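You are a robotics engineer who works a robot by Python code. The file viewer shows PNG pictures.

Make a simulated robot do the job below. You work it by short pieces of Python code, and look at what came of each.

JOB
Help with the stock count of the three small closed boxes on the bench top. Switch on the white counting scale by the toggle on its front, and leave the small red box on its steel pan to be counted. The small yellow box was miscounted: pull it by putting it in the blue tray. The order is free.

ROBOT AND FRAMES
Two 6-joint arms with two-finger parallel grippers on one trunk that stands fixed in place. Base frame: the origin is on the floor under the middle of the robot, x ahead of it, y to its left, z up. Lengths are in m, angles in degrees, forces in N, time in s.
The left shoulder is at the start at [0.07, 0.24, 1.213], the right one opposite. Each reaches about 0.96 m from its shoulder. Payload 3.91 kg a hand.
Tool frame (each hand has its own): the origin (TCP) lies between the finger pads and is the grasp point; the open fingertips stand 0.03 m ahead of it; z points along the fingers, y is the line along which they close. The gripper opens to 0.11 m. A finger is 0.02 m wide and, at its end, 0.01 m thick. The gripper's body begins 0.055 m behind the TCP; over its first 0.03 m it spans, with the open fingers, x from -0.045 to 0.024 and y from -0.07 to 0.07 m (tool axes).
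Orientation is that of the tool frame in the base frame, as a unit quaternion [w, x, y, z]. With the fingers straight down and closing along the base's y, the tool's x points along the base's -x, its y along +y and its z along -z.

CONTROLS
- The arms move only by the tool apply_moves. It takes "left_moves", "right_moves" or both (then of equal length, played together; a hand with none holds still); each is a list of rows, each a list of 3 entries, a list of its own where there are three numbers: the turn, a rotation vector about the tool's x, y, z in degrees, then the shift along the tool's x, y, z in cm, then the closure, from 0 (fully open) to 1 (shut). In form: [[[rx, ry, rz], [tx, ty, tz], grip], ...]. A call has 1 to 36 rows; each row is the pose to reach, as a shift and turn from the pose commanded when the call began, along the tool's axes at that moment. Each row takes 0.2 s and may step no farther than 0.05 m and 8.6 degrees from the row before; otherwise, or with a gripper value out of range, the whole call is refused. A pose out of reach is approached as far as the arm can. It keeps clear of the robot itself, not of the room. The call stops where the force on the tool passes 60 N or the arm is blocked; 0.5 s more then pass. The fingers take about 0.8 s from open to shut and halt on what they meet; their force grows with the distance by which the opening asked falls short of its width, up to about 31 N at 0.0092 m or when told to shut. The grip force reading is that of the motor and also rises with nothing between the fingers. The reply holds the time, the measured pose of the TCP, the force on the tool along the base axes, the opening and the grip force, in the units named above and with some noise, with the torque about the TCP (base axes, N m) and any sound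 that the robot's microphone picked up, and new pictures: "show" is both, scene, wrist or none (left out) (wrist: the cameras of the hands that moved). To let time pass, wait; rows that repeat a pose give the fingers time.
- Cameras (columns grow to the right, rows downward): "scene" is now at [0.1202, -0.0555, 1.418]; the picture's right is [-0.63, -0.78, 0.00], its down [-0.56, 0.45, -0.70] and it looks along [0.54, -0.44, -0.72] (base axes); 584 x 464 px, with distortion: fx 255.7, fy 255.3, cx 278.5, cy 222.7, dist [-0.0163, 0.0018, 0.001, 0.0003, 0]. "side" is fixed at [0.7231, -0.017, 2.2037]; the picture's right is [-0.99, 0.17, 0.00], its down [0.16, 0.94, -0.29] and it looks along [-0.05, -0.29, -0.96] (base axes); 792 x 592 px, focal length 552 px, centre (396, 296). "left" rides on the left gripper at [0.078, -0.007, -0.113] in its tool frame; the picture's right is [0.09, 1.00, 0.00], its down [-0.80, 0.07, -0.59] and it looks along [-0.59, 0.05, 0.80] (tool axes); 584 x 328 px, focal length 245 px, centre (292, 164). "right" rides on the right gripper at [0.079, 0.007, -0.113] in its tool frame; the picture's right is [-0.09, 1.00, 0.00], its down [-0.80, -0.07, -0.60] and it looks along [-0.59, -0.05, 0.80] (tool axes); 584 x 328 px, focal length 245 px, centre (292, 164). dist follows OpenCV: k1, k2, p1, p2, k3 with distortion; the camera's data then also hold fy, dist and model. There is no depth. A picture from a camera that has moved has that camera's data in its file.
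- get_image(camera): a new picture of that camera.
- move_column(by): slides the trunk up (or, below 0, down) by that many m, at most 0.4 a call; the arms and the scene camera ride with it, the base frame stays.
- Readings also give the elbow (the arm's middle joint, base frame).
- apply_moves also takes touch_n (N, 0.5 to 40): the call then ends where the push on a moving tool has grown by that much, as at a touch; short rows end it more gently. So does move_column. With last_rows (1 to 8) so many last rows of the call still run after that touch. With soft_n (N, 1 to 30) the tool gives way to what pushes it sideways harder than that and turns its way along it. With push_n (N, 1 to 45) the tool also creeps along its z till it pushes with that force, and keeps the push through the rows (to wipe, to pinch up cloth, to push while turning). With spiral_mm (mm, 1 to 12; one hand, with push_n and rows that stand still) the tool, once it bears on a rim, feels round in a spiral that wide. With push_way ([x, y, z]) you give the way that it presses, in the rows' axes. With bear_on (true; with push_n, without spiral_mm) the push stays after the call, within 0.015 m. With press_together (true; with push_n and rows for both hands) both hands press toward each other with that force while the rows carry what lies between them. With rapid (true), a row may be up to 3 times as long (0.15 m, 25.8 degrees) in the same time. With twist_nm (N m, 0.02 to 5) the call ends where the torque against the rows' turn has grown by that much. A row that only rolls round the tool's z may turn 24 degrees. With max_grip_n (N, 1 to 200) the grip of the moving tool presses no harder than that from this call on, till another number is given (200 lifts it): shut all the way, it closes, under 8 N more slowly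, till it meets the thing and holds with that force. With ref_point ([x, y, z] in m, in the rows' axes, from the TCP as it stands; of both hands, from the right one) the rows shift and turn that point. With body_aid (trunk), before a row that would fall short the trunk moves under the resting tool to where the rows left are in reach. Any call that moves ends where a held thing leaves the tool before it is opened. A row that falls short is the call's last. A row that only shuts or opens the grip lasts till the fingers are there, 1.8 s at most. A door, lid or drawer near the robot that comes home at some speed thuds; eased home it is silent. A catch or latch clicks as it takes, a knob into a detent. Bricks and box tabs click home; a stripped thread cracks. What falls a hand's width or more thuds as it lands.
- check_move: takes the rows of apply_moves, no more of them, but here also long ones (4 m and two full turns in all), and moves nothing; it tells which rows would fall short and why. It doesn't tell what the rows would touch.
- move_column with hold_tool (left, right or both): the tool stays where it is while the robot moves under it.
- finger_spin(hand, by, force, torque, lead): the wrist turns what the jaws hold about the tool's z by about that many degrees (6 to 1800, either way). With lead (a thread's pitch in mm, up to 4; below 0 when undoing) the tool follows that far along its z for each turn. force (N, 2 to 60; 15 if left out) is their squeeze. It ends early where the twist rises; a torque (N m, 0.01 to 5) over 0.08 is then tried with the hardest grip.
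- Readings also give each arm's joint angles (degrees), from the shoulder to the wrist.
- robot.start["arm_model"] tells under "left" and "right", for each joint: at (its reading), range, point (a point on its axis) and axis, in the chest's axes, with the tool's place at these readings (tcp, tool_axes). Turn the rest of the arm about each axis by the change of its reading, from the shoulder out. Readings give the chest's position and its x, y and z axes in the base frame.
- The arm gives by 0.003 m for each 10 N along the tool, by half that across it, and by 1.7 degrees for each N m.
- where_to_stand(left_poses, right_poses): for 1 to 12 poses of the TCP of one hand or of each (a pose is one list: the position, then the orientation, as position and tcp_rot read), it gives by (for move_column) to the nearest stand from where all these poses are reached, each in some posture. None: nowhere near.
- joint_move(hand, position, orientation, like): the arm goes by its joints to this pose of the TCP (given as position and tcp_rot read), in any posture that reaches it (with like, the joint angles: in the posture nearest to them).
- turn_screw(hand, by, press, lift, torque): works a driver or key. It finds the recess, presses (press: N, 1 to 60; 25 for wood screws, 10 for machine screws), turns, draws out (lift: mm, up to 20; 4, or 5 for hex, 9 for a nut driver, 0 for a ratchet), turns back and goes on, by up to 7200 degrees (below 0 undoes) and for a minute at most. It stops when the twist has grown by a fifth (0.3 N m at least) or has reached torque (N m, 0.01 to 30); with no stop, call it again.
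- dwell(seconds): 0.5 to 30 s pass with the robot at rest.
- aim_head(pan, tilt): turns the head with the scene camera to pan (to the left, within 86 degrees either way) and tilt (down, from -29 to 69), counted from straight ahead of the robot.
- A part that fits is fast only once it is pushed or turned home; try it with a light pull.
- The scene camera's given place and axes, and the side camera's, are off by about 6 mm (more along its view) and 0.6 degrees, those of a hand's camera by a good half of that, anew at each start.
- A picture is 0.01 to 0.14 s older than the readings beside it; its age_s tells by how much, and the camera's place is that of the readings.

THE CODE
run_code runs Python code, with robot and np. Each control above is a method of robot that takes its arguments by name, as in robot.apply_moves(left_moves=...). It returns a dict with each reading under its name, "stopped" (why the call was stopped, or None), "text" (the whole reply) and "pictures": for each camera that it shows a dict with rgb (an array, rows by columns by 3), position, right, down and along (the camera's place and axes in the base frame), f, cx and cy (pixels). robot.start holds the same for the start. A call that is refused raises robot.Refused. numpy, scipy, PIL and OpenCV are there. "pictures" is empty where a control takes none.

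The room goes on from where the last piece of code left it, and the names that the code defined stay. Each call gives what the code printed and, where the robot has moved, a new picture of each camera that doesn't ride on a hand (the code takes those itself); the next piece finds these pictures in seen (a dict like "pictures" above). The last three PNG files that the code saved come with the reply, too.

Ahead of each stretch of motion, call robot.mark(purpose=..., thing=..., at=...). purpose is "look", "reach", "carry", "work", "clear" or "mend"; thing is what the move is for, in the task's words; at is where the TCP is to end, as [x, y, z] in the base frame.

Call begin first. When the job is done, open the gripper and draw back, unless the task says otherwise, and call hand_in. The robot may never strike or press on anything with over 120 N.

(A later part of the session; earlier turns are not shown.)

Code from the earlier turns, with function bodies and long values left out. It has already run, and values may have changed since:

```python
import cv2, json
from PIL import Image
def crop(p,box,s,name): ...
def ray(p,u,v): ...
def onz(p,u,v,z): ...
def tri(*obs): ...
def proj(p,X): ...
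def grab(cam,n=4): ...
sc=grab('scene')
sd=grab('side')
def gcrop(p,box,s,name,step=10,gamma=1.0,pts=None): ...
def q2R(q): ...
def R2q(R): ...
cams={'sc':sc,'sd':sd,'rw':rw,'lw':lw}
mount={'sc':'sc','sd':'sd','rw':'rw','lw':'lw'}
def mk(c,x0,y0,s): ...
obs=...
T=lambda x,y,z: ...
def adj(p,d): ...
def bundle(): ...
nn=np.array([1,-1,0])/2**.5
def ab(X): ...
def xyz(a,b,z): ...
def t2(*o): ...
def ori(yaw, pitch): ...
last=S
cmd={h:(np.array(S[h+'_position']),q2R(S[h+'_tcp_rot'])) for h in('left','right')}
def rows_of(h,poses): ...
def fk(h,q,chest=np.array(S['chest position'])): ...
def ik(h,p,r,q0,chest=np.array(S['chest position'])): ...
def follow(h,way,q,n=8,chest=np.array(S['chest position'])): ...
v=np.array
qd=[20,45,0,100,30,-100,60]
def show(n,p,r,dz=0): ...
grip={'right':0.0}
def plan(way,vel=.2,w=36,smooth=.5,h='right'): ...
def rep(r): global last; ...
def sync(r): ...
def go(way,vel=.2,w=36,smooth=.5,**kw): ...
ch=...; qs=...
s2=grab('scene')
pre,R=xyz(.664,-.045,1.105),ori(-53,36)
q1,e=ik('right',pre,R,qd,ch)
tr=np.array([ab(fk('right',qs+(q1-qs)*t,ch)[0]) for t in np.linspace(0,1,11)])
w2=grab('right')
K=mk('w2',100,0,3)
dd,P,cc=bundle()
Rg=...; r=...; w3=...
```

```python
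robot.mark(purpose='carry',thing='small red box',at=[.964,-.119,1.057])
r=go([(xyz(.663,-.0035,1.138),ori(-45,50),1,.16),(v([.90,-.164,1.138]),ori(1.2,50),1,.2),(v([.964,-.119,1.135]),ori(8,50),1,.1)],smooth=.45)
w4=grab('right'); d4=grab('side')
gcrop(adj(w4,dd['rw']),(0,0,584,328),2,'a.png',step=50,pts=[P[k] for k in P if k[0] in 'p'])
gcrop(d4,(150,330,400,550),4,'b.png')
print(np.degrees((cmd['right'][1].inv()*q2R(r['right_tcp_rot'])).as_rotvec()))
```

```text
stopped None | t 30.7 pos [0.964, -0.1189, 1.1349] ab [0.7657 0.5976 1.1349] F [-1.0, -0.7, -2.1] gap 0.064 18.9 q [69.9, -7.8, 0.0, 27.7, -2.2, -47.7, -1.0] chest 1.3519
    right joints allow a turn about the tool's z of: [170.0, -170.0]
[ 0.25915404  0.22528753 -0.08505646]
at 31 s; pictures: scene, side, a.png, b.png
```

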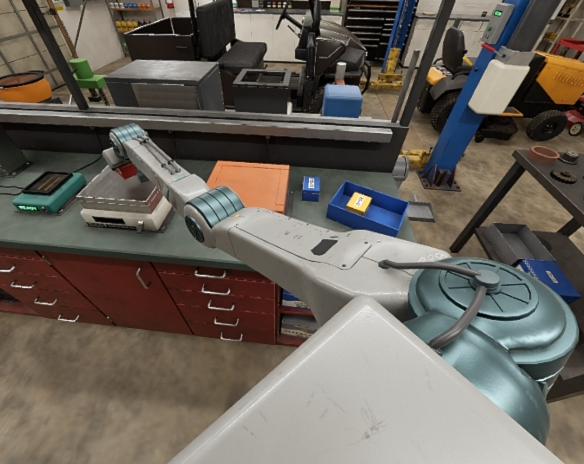

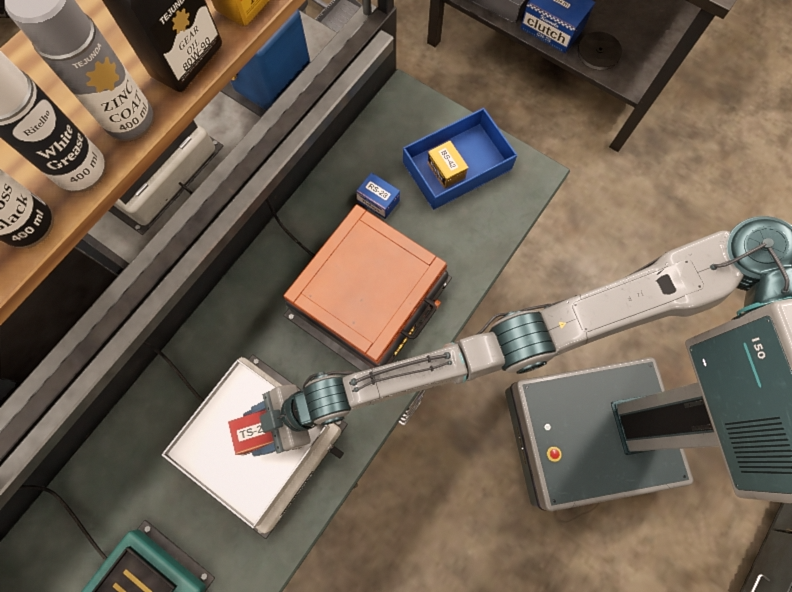

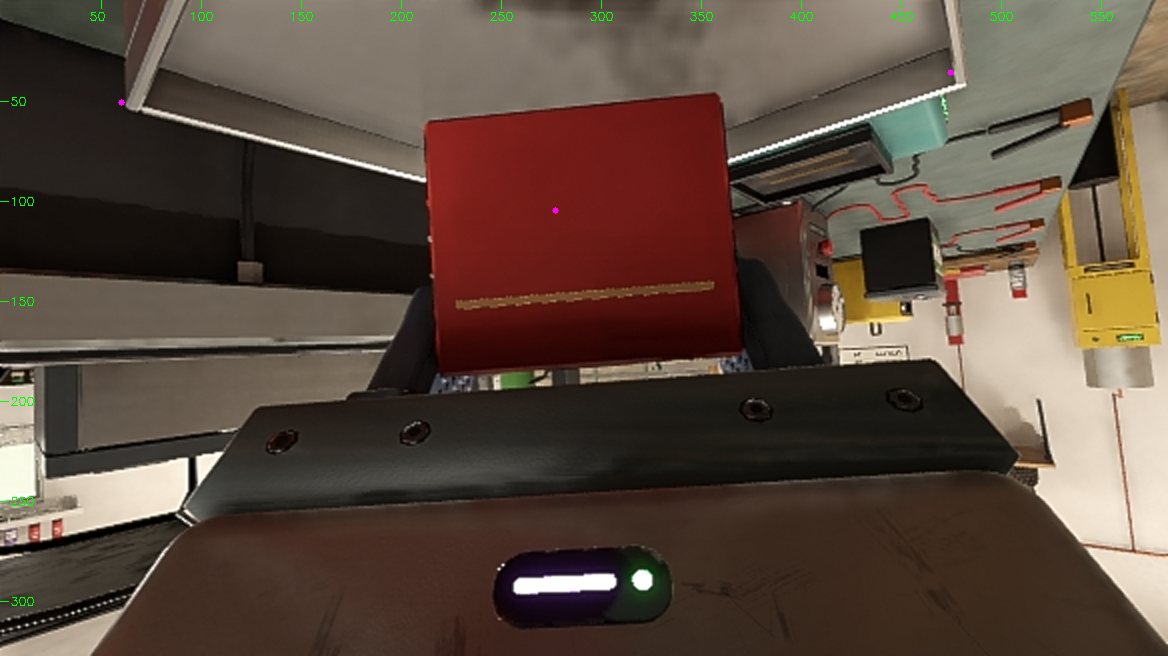

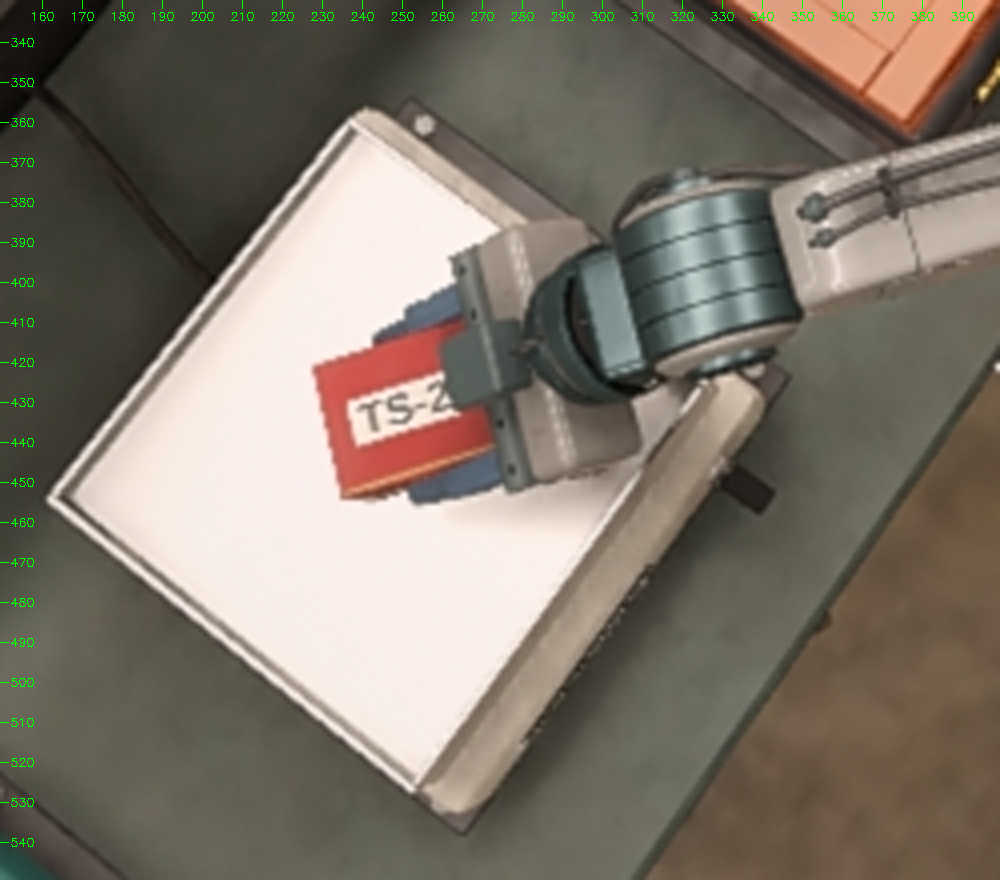

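```python
cams['w4']=w4; mount['w4']='rw'
L=mk('w4',0,0,2)
obs['pBR'].append(L(127,109));obs['pFL'].append(L(966,86))
cams['w3']=w3; mount['w3']='rw'; M_=mk('w3',0,0,2)
obs['rFR'].append(M_(439,374));obs['rFL'].append(M_(743,354));obs['rFRb'].append(M_(425,122));obs['rFLb'].append(M_(721,93))
dd,P,cc=bundle()
for n in P: print(n,ab(P[n]))
pg=xyz(.6614,-.0038,.9589); pn=np.array(last['right_position']); Rn=q2R(last['right_tcp_rot'])
for k in('rFL','rFR','rBL','rBR','rFLb','rFRb'): print(k,ab(pn+Rn.apply(Rg.inv().apply(P[k]-pg))))
for u,v_ in[(158,69),(949,48)]:
    print([ab(onz(cc['w4'],*L(u,v_)[1:],z)) for z in(1.015,1.02,1.025)])
```

```text
lw [-1.1  0.7  1.1] [-0.6  -0.32 -0.47]
rw [-0.6 -0.8  2.9] [-1.05 -0.35  0.05]
sc [  2.   -2.6 -16.9] [ 0.55  0.48 -0.25]
sd [ 2.   0.4 -8.7] [-0.16 -0.04  0.49]
rFL [ 0.4628 -0.4238  0.975 ] [0.9, 1.2, 0.4, 1.8, 1.5]
rFR [ 0.4187 -0.4679  0.9752] [0.2, 0.5, 0.6, 1.7, 0.5]
rBL [ 0.5264 -0.4862  0.9756] [0.6, 0.0, 0.2, 0.1]
rBR [ 0.4816 -0.5304  0.9762] [0.4, 0.2, 0.7, 0.5]
rFLb [ 0.4638 -0.4253  0.9211] [0.4, 0.1, 0.8, 0.1]
rFRb [ 0.4193 -0.4699  0.9211] [0.2, 0.2, 0.1]
yFL [ 0.556  -0.5172  0.9749] [0.6, 0.7, 0.8, 0.4]
yFR [ 0.5106 -0.5619  0.9757] [0.4, 0.6, 0.7, 0.3]
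yBL [ 0.6178 -0.5792  0.975 ] [0.6, 0.2, 0.0]
yBR [ 0.5717 -0.6229  0.9781] [0.3, 0.4, 0.2, 0.3]
tFL [ 0.5226 -0.6117  0.9901] [0.4, 0.3, 0.0]
tFR [ 0.2982 -0.6925  0.9898] [0.1, 0.5, 0.2]
tBR [ 0.3513 -0.8381  0.9936] [0.2, 0.0, 0.1]
tBL [ 0.5729 -0.7608  0.992 ] [0.2, 0.4, 0.4]
tFLb [ 0.5222 -0.6133  0.923 ] [0.3, 0.7, 0.3]
tFRb [ 0.2976 -0.6892  0.9269] [0.7, 0.6, 0.4]
tBRin [ 0.3531 -0.8323  0.9322] [0.2, 0.4, 0.1]
pFR [ 0.8534 -0.1146  1.0413] [0.6, 0.2, 0.1]
pFL [1.0226 0.0541 1.0436] [0.8, 0.1, 0.1]
pBR [ 1.0214 -0.2845  1.0449] [0.4, 0.2, 0.1]
pBL [ 1.1925 -0.1167  1.0444] [0.2, 0.1]
boltF [ 0.8388 -0.1297  0.9278] [0.4, 0.2, 0.2]
boltB [ 1.0089 -0.3011  0.9281] [1.0, 0.1, 0.9]
plateFR [ 0.82   -0.1214  0.9194] [0.1, 0.1, 0.1]
panbotFR [ 0.8544 -0.1147  0.989 ] [0.3, 0.2]
tipR [ 0.836  -0.0583  0.9486] [1.1, 0.4, 0.3]
tipL [ 0.8449 -0.0496  0.9486] [0.4, 0.8, 0.7]
bezel [ 0.8605 -0.0742  0.9682] [0.3, 0.4, 0.1]
rootR [ 0.8534 -0.0751  0.9606] [0.6, 0.4]
rootL [ 0.8581 -0.0645  0.9628] [0.3, 0.2]
yFRb [ 0.5106 -0.5621  0.9245] [0.2, 0.5]
yFLb [ 0.5552 -0.5179  0.9245] [0.0, 0.0]
[[-0.5, -0.7], [-0.3, 0.4], [-0.0, 0.1], [-0.5, 0.9], [0.3, 0.8], [0.7, 0.3], [-0.1, 0.3], [0.5, 1.7], [-1.6, 1.8], [-2.7, 4.3], [0.6, -0.8], [0.4, 1.6], [-0.2, -1.2], [-1.2, 0.7]]
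rFL [0.6269 0.0275 0.975 ]
rFR [ 0.627  -0.0348  0.9752]
rBL [0.716  0.0284 0.9756]
rBR [ 0.7156 -0.0345  0.9762]
rFLb [0.6287 0.0272 0.9211]
rFRb [ 0.6288 -0.0358  0.9211]
yFL [0.7588 0.0274 0.9749]
yFR [ 0.7584 -0.0363  0.9757]
yBL [0.8464 0.0273 0.975 ]
yBR [ 0.8447 -0.0362  0.9781]
tFL [ 0.8021 -0.063   0.9901]
tFR [ 0.7005 -0.2788  0.9898]
tBR [ 0.841  -0.3442  0.9936]
tBL [ 0.9431 -0.1329  0.992 ]
tFLb [ 0.8029 -0.0644  0.923 ]
tFRb [ 0.6978 -0.2769  0.9269]
tBRin [ 0.8382 -0.3389  0.9322]
pFR [0.6845 0.5224 1.0413]
pFL [0.6849 0.7614 1.0436]
pBR [0.9234 0.521  1.0449]
pBL [0.9258 0.7607 1.0444]
boltF [0.6848 0.5014 0.9278]
boltB [0.9263 0.5005 0.9281]
plateFR [0.6656 0.494  0.9194]
panbotFR [0.6853 0.523  0.989 ]
tipR [0.6324 0.5499 0.9486]
tipL [0.6325 0.5623 0.9486]
bezel [0.661  0.556  0.9682]
rootR [0.6565 0.5503 0.9606]
rootL [0.6524 0.5612 0.9628]
yFRb [ 0.7585 -0.0364  0.9245]
yFLb [0.7587 0.0264 0.9245]
rFL [0.72   0.589  1.1512]
rFR [0.7697 0.5515 1.1515]
rBL [0.773  0.6607 1.1512]
rBR [0.8229 0.6224 1.152 ]
rFLb [0.7212 0.5899 1.0972]
rFRb [0.7715 0.552  1.0973]
[array([0.9447, 0.5335, 1.015 ]), array([0.9346, 0.532 , 1.02  ]), array([0.9246, 0.5305, 1.025 ])]
[array([0.6901, 0.7828, 1.015 ]), array([0.6896, 0.7718, 1.02  ]), array([0.6892, 0.7609, 1.025 ])]
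at 31 s; pictures: none, as the robot has not moved
```

```python
r=robot.move_column(by=-.06); rep(r); sync(r)
if not r['stopped']:
    r=robot.move_column(by=-.025,touch_n=2.5); rep(r); sync(r)
w5=grab('right')
gcrop(adj(w5,dd['rw']),(0,0,584,328),2,'a.png',step=50,pts=[P[k] for k in P if k[0] in 'p'])
```

```text
stopped None | t 32.2 pos [0.9634, -0.1194, 1.075] ab [0.7657 0.5968 1.075 ] F [-0.5, -0.1, -1.2] gap 0.064 18.4 q [70.0, -7.8, 0.0, 27.4, -2.1, -47.6, -1.0] chest 1.2921
stopped the force on the tool changed by as much as was asked; the commanded pose is now the measured one | t 33.8 pos [0.9628, -0.1187, 1.0659] ab [0.7647 0.5969 1.0659] F [0.7, -0.8, -0.4] gap 0.064 18.3 q [70.2, -7.8, 0.0, 27.4, -1.9, -47.5, -1.1] chest 1.2798
    stopped: the force on the tool changed by as much as was asked; the commanded pose is now the measured one
at 34 s; pictures: scene, side, a.png
```

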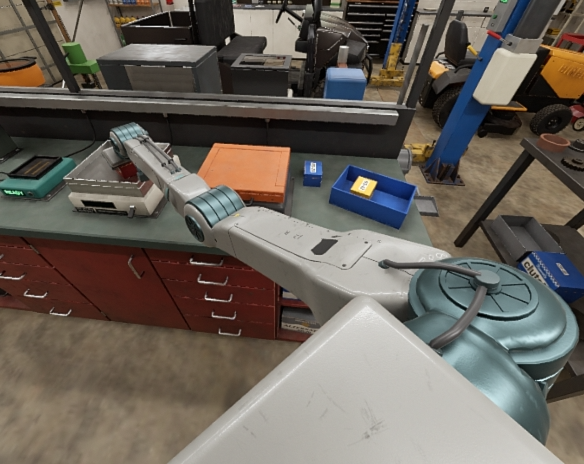

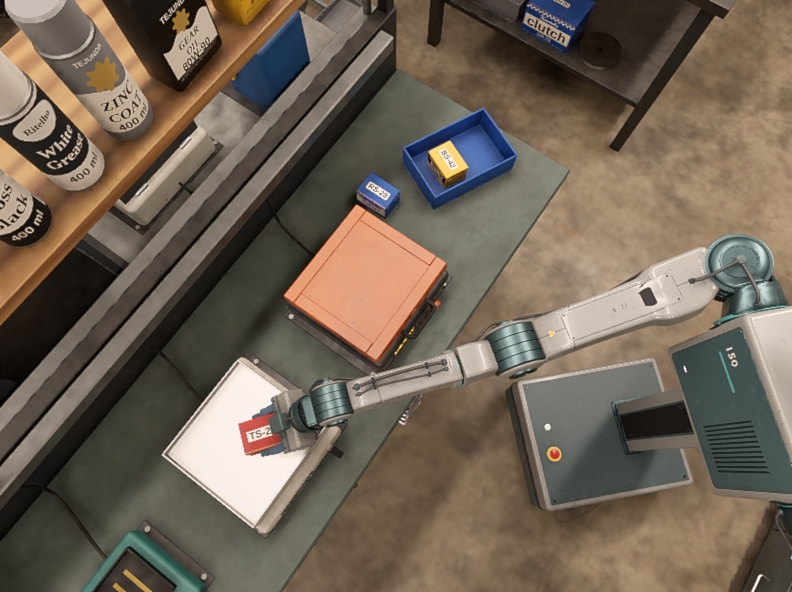

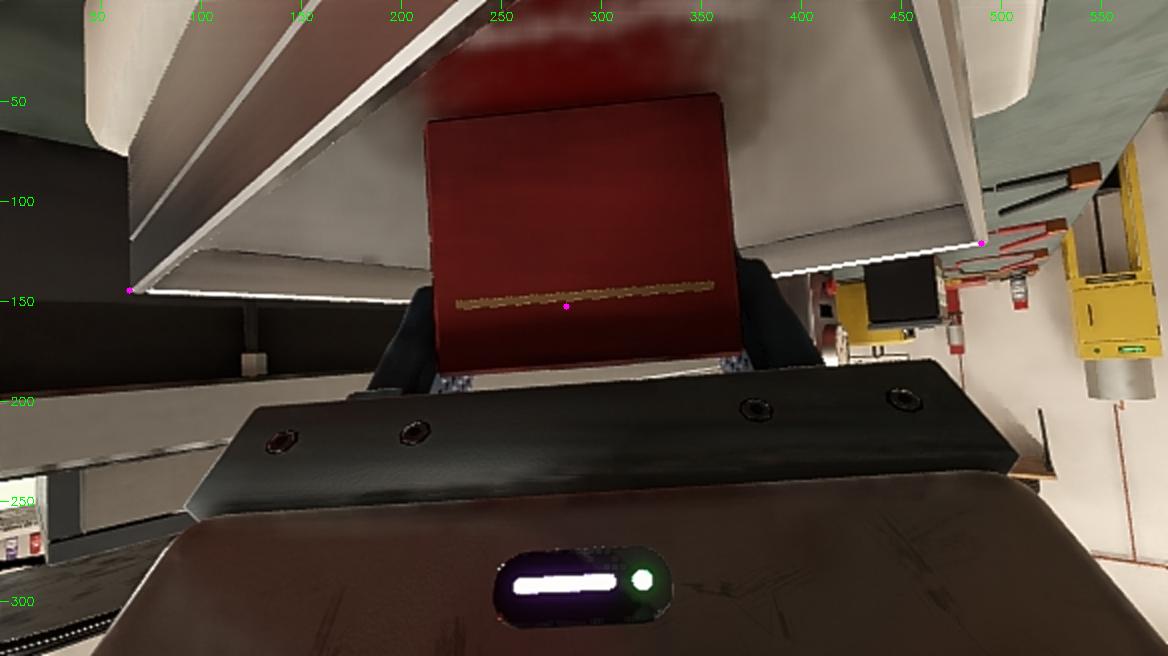

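```python
Rk=ori(-45,30)
wayA=[(v([.895,-.128,1.118]),ori(8,50),.22,.14)]
wayB=[(xyz(.625,.55,1.10),ori(-28,36),.6,.16),(xyz(.602,.556,.995),Rk,.68,.12)]
follow('right',[cmd['right']]+[x[:2] for x in wayA+wayB]+[(xyz(.626,.556,.964),Rk),(xyz(.626,.556,.997),Rk)],last['right_joint angles'],chest=np.array(last['chest position']))
c=robot.check_move(right_moves=rows_of('right',[x[:3] for x in wayA+wayB]+[(xyz(.628,.556,.96),Rk,.7),(xyz(.626,.556,.997),Rk,.7)]))['text']; print(c)
if c.startswith('every row'):
    robot.mark(purpose='clear',thing='small red box',at=wayA[0][0].tolist())
    r=robot.apply_moves(right_moves=[[[0,0,0],[0,0,0],.22]]); rep(r); grip['right']=.22
    if r['right_finger_gap']>.08:
        r=go(wayA,smooth=.3)
        robot.mark(purpose='reach',thing='toggle of the white counting scale',at=xyz(.626,.556,.964).tolist())
        r=go(wayB,smooth=.4)
        w6=grab('right'); d6=grab('side')
        gcrop(adj(w6,dd['rw']),(140,0,440,220),4,'a.png',step=20,gamma=.7,pts=[P[k] for k in('tipL','tipR','bezel','boltF','plateFR','panbotFR')])
        gcrop(d6,(150,330,400,550),4,'b.png')
```

```text
[ 0.895 -0.128  1.118] [ 58.  -9.   0.  60.  -2. -69.  -3.] err 0.0 0.0 elbow [ 0.43 -0.18  1.08]
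[ 0.831 -0.053  1.1  ] [ 60. -22.   0.  55. -35. -88.  37.] err 0.0 0.0 elbow [ 0.41 -0.08  1.11]
[ 0.819 -0.033  0.995] [ 61. -23.   0.  37. -37. -86.  62.] err 0.0 0.0 elbow [ 0.41 -0.08  1.12]
[ 0.836 -0.049  0.964] [ 64. -20.   0.  27. -36. -79.  65.] err 0.0 0.0 elbow [ 0.43 -0.1   1.13]
[ 0.836 -0.049  0.997] [ 65. -21.   0.  31. -35. -83.  63.] err 0.0 0.0 elbow [ 0.43 -0.09  1.14]
every row is in reach
stopped None | t 34.6 pos [0.9637, -0.1203, 1.0665] ab [0.7665 0.5964 1.0665] F [0.9, -0.3, -0.7] gap 0.0856 0.0 q [70.0, -7.7, 0.0, 27.6, -1.9, -47.7, -1.2] chest 1.2799
    right joints allow a turn about the tool's z of: [170.0, -170.0]
stopped None | t 36.9 pos [0.8965, -0.1275, 1.1174] ab [0.7241 0.5438 1.1174] F [0.2, 0.6, 0.7] gap 0.0856 0.0 q [58.2, -8.7, 0.0, 60.6, -3.0, -69.0, -2.8] chest 1.2799
    right joints allow a turn about the tool's z of: [170.0, -170.0]
stopped None | t 39.8 pos [0.8207, -0.0319, 0.9952] ab [0.6029 0.5578 0.9952] F [0.0, 0.5, -0.1] gap 0.0369 0.1 q [61.2, -22.8, 0.0, 37.4, -37.7, -86.0, 61.6] chest 1.2815
    right joints allow a turn about the tool's z of: [110.0, -230.0]
at 40 s; pictures: scene, side, a.png, b.png
```

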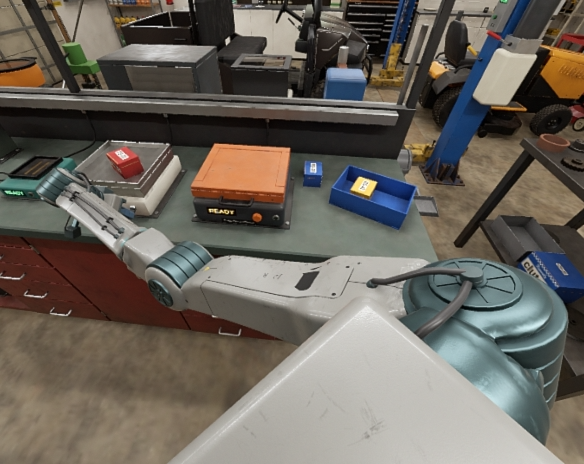

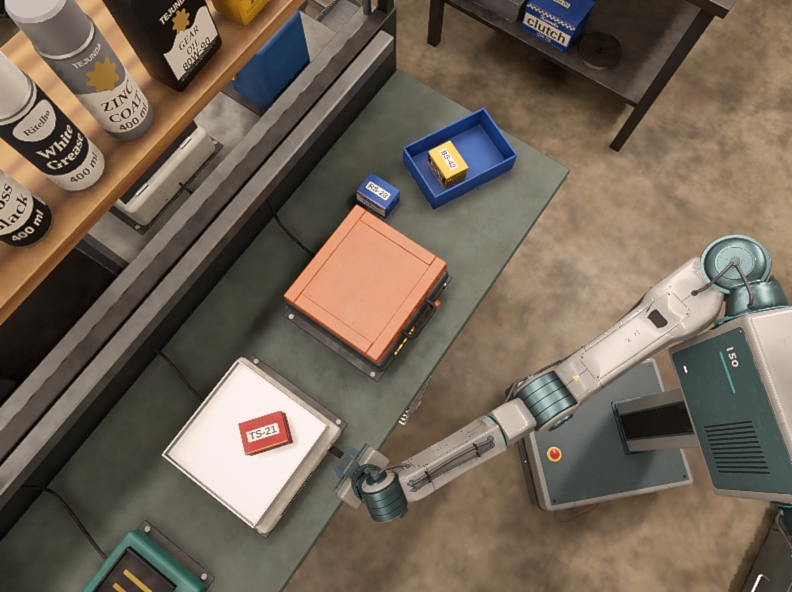

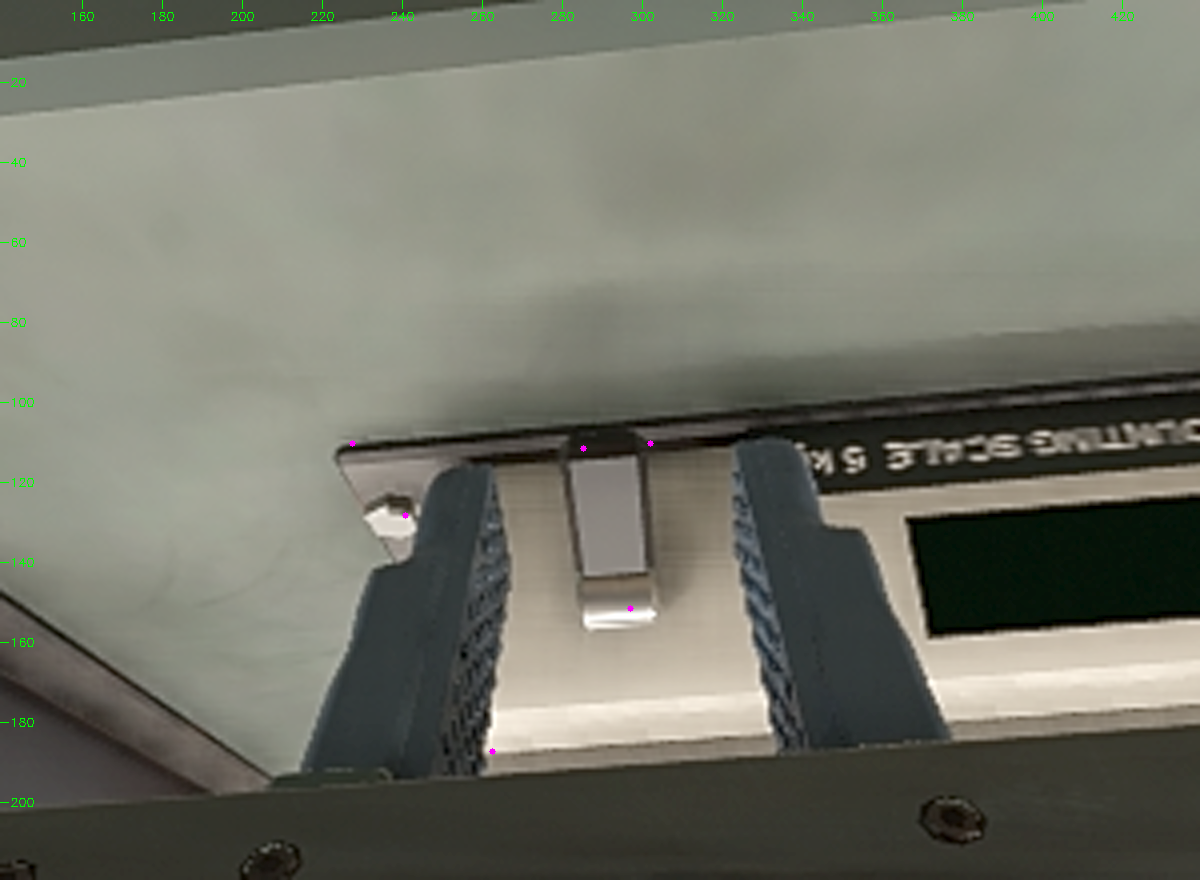

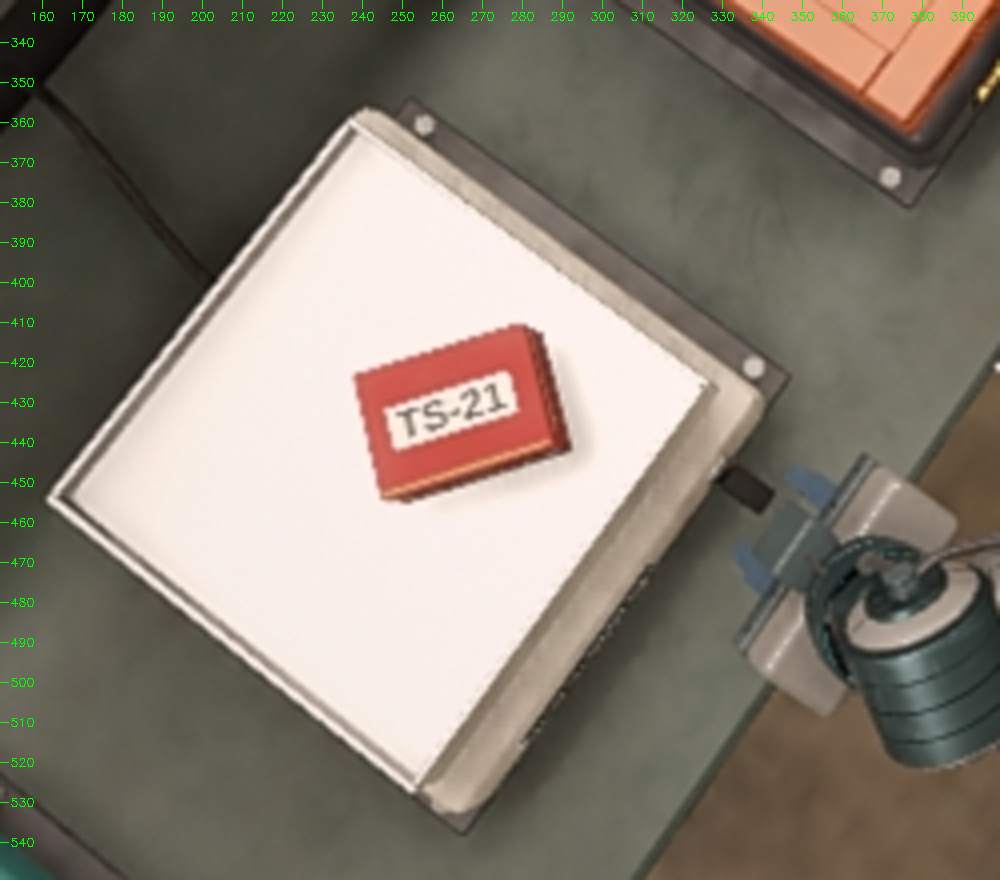

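```python
cams['w6']=w6; mount['w6']='rw'; N=mk('w6',140,0,4)
obs['tipR'].append(N(565,460));obs['tipL'].append(N(643,454));obs['boltF'].append(N(395,522));obs['plateFR'].append(N(336,457));obs['bezel'].append(N(620,618))
obs['rootR'].append(N(583,577));obs['rootL'].append(N(647,573))
import io,contextlib
with contextlib.redirect_stdout(io.StringIO()): dd,P,cc=bundle()
for n in ('tipR','tipL','rootR','rootL','bezel','boltF','plateFR','panbotFR','pFR'): print(n,ab(P[n]),[round(float(np.linalg.norm(proj(cc[c],P[n])-[u,v_])),1) for c,u,v_ in obs[n]])
def ona(p,u,v_,a):
    o,d=ray(p,u,v_); return o+d*(a-o@nn)/(d@nn)
print('tip lower edge',ab(ona(cc['w6'],*N(603,428)[1:],ab(P['tipR'])[0]+.003)))
print('bezel top back',ab(ona(cc['w6'],*N(620,628)[1:],.666)))
pn=np.array(last['right_position']);Rn=q2R(last['right_tcp_rot'])
pts=[pn+Rn.apply([x,y,.03]) for x in(-.01,.01) for y in(-.0185,.0185)]
gcrop(adj(d6,dd['sd']),(315,425,375,485),16,'a.png',pts=pts+[P['tipR'],P['tipL']],gamma=.7)
gcrop(cc['w6'],(240,90,350,170),9,'b.png',pts=pts+[P['tipR'],P['tipL']],gamma=.6)
```

```text
tipR [0.6314 0.547  0.9514] [0.8, 0.4, 0.9, 0.2]
tipL [0.6318 0.5609 0.9512] [0.3, 0.5, 1.0, 0.1]
rootR [0.654  0.5474 0.9638] [0.5, 0.7, 0.1]
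rootL [0.6525 0.56   0.9648] [0.5, 0.4, 0.1]
bezel [0.6601 0.554  0.9706] [0.3, 0.4, 0.1, 0.0]
boltF [0.6836 0.4994 0.9302] [0.4, 0.4, 0.5, 0.2]
plateFR [0.664  0.4914 0.9235] [0.2, 0.4, 0.7, 0.4]
panbotFR [0.6841 0.5211 0.9916] [0.3, 0.2]
pFR [0.6836 0.5207 1.0437] [0.5, 0.2, 0.2]
tip lower edge [0.6344 0.5538 0.943 ]
bezel top back [0.666  0.5536 0.9701]
at 40 s; pictures: a.png, b.png
```

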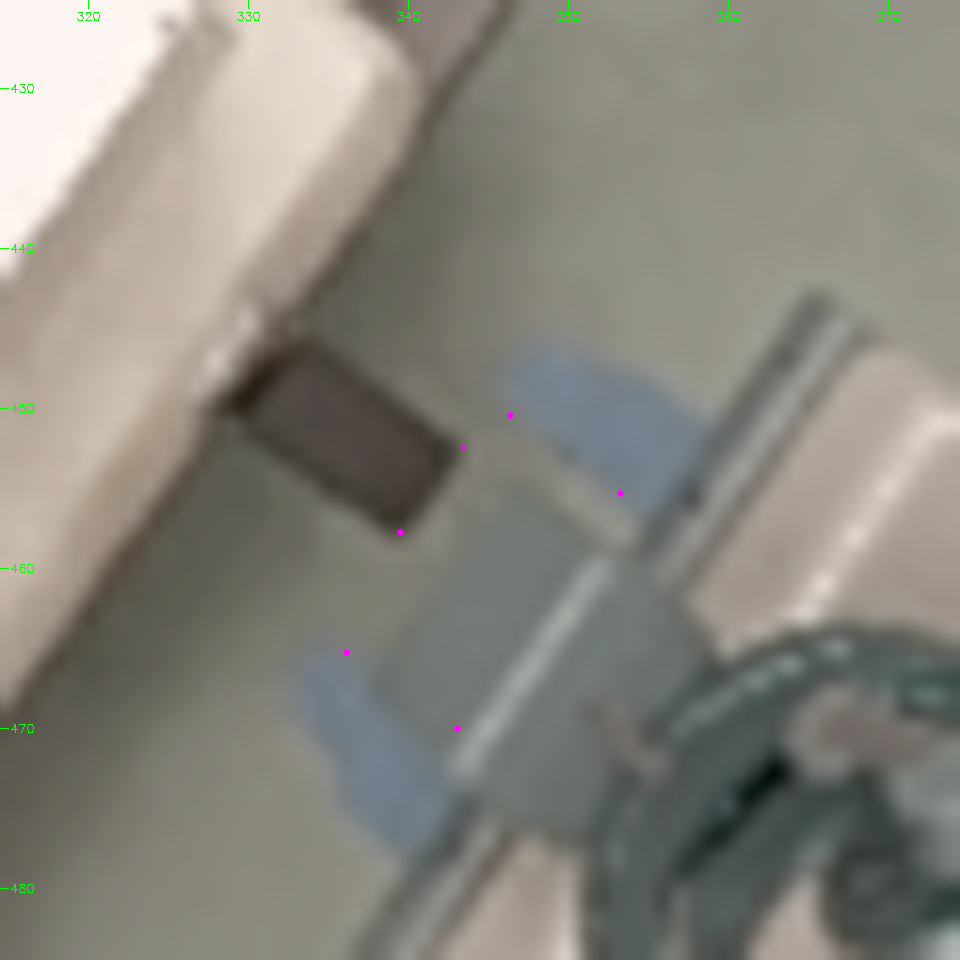

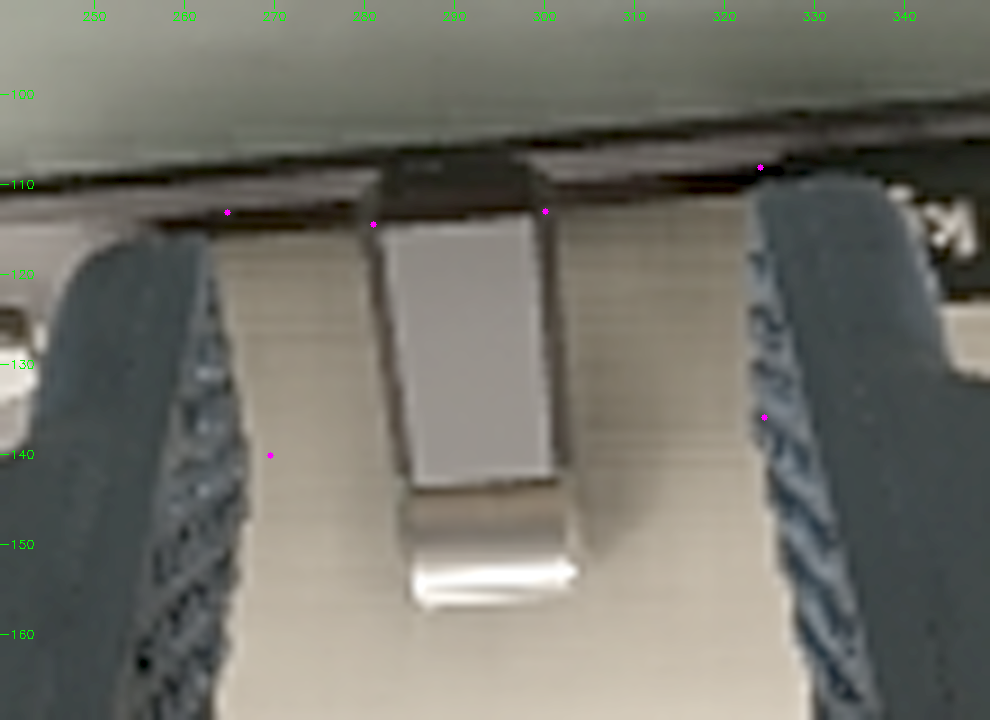

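```python
r=go([(xyz(.6255,.5545,.969),Rk,.72)],vel=.06,smooth=.3)
if not r['stopped'] and np.linalg.norm(r['right_wrist_force'])<4:
    r=robot.apply_moves(right_moves=[[[0,0,0],[0,0,0],1]],max_grip_n=8,show='wrist'); rep(r); grip['right']=1
w7=grab('right'); d7=grab('side')
gcrop(w7,(190,60,400,220),5,'a.png',step=20,gamma=.7)
gcrop(d7,(305,415,375,485),12,'b.png',gamma=.7)
```

```text
stopped None | t 41.2 pos [0.8355, -0.05, 0.9682] ab [0.6261 0.5554 0.9682] F [0.0, 0.0, 0.2] gap 0.0307 0.2 q [63.5, -20.4, 0.0, 29.5, -35.8, -80.3, 64.0] chest 1.2815
    right joints allow a turn about the tool's z of: [100.0, -230.0]
stopped None | t 42.9 pos [0.8347, -0.0511, 0.9679] ab [0.6264 0.5541 0.9679] F [-3.9, -2.0, 0.0] gap 0.0158 8.6 q [63.6, -20.4, 0.0, 29.1, -35.7, -80.4, 64.2] chest 1.2801
    right joints allow a turn about the tool's z of: [100.0, -230.0]
at 43 s; pictures: scene, side, a.png, b.png
```

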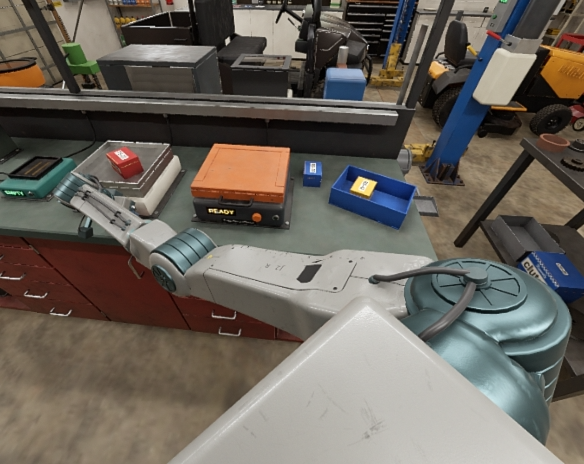

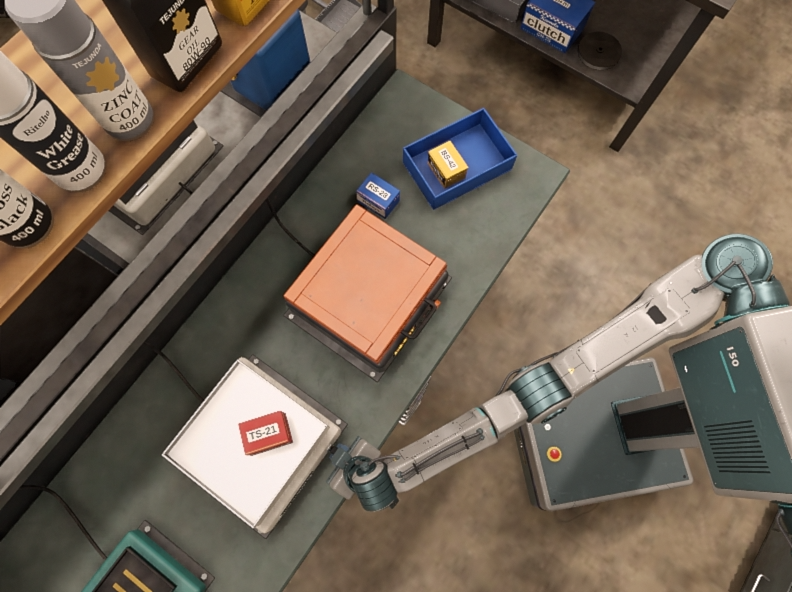

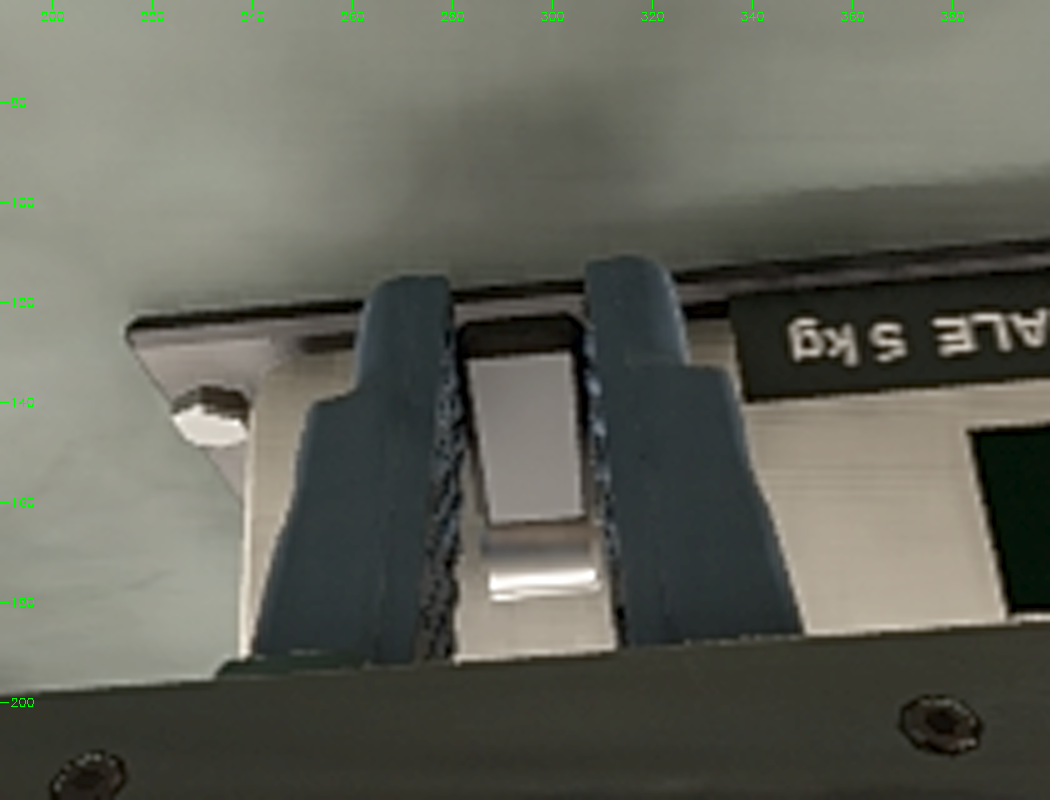

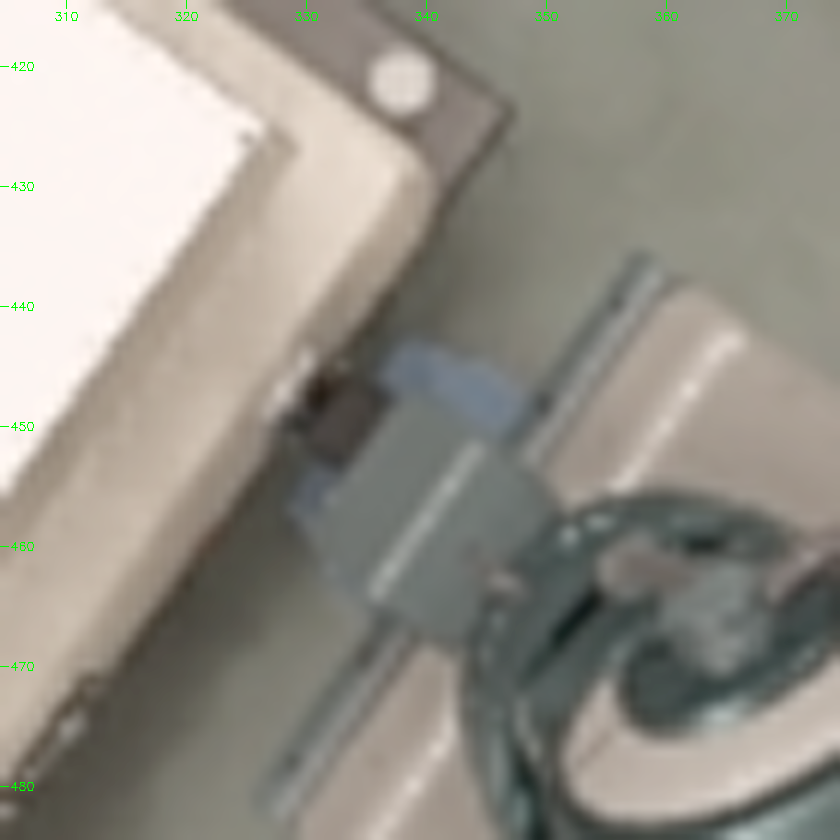

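```python
rad=.026
arc=[(xyz(.6255-rad*(np.cos(t)-np.cos(np.radians(30))),.5538,.969+rad*(np.sin(t)+.5)),Rk,1) for t in np.radians(np.linspace(-30,29,8)[1:])]
robot.mark(purpose='work',thing='toggle of the white counting scale',at=arc[-1][0].tolist())
r=robot.apply_moves(right_moves=rows_of('right',arc),touch_n=12); rep(r)
if r['stopped']: sync(r)
else: cmd['right']=arc[-1][:2]
w8=grab('right')
gcrop(w8,(150,40,584,240),3,'a.png',step=20,gamma=.7)
```

```text
stopped None | t 44.7 pos [0.8354, -0.0491, 0.9903] ab [0.6254 0.556  0.9903] F [-3.0, -1.7, -6.2] gap 0.0159 8.1 q [63.5, -20.7, 0.0, 33.0, -35.6, -83.6, 62.1] chest 1.2817
    right joints allow a turn about the tool's z of: [110.0, -230.0]
    heard: click
at 45 s; pictures: scene, side, a.png
```

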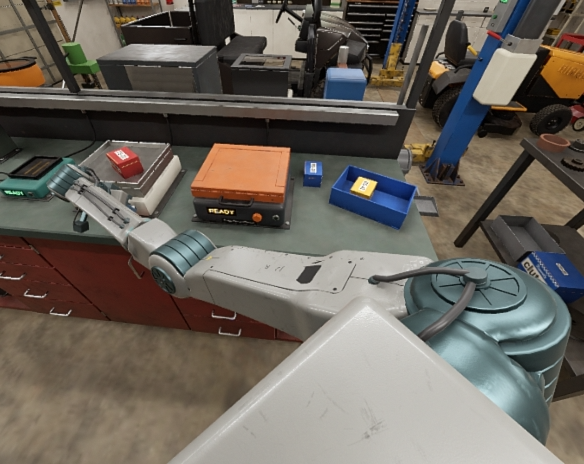

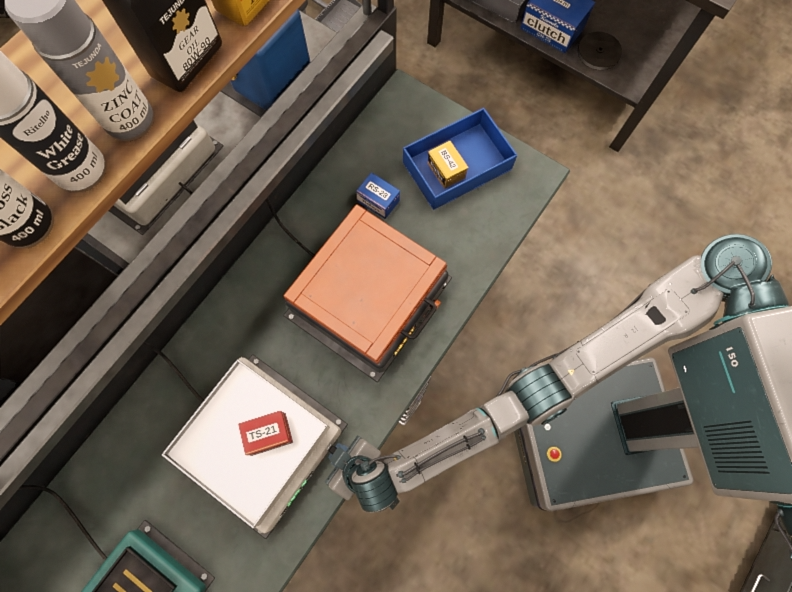

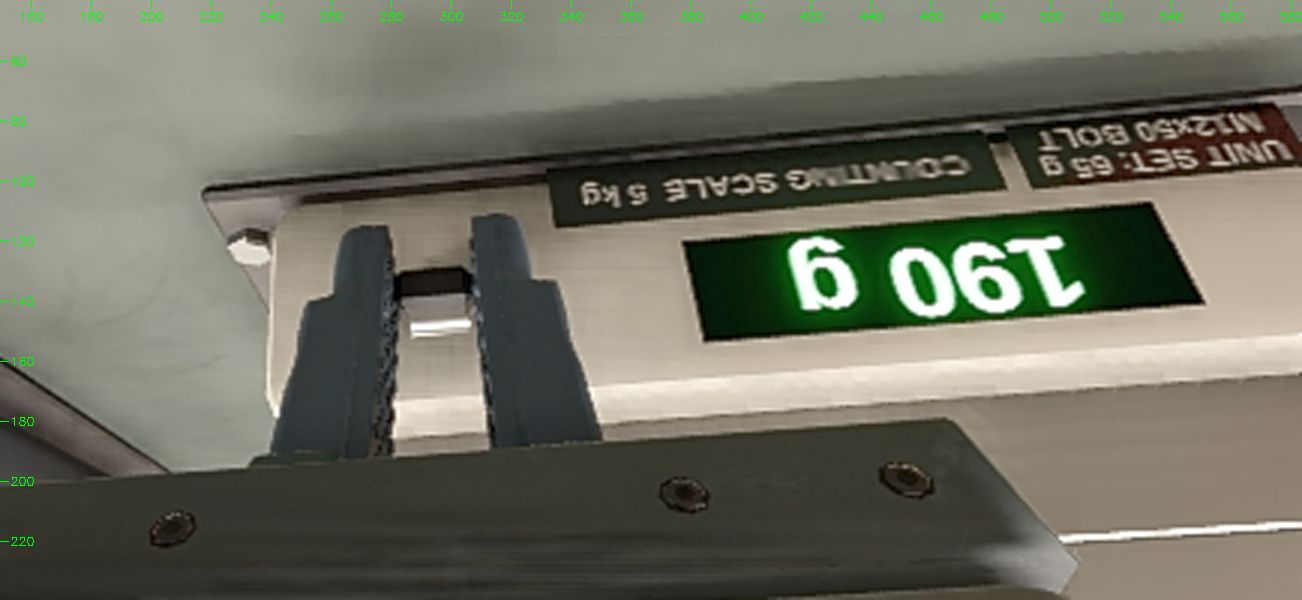

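```python
wayE=[(v([.79,-.05,1.03]),ori(-38,32),.3,.12),(v([.67,-.12,1.09]),ori(-12,42),0,.18)]
c=robot.check_move(right_moves=rows_of('right',[x[:3] for x in wayE]))['text']; print(c)
if c.startswith('every row'):
    robot.mark(purpose='clear',thing='toggle of the white counting scale',at=wayE[-1][0].tolist())
    r=robot.apply_moves(right_moves=[[[0,0,0],[0,0,0],.65]]); rep(r); grip['right']=.65
    if r['right_finger_gap']>.028: r=go(wayE,smooth=.4)
sf=grab('scene'); df=grab('side'); wf=grab('right')
gcrop(sf,(0,110,450,260),3,'a.png',step=50)
Image.fromarray(np.abs(df['rgb'].astype(int)-sd['rgb']).astype(np.uint8)).save('b.png')
Image.fromarray(cv2.resize(wf['rgb'][::-1,::-1],None,fx=2,fy=2,interpolation=cv2.INTER_CUBIC)).save('c.png')
```

```text
right hand would fall short: row 1, 2 (row 1: the arm would meet the robot's body; short by 0.015 m and 2.0 degrees; no clear posture reaches the last pose from here; it does with the tool turned by [10.0, 9.0, 7.0] degrees about the base axes; with body_aid the robot looks for a place from which the rows are in reach)
at 45 s; pictures: scene, side, a.png, b.png, c.png
```

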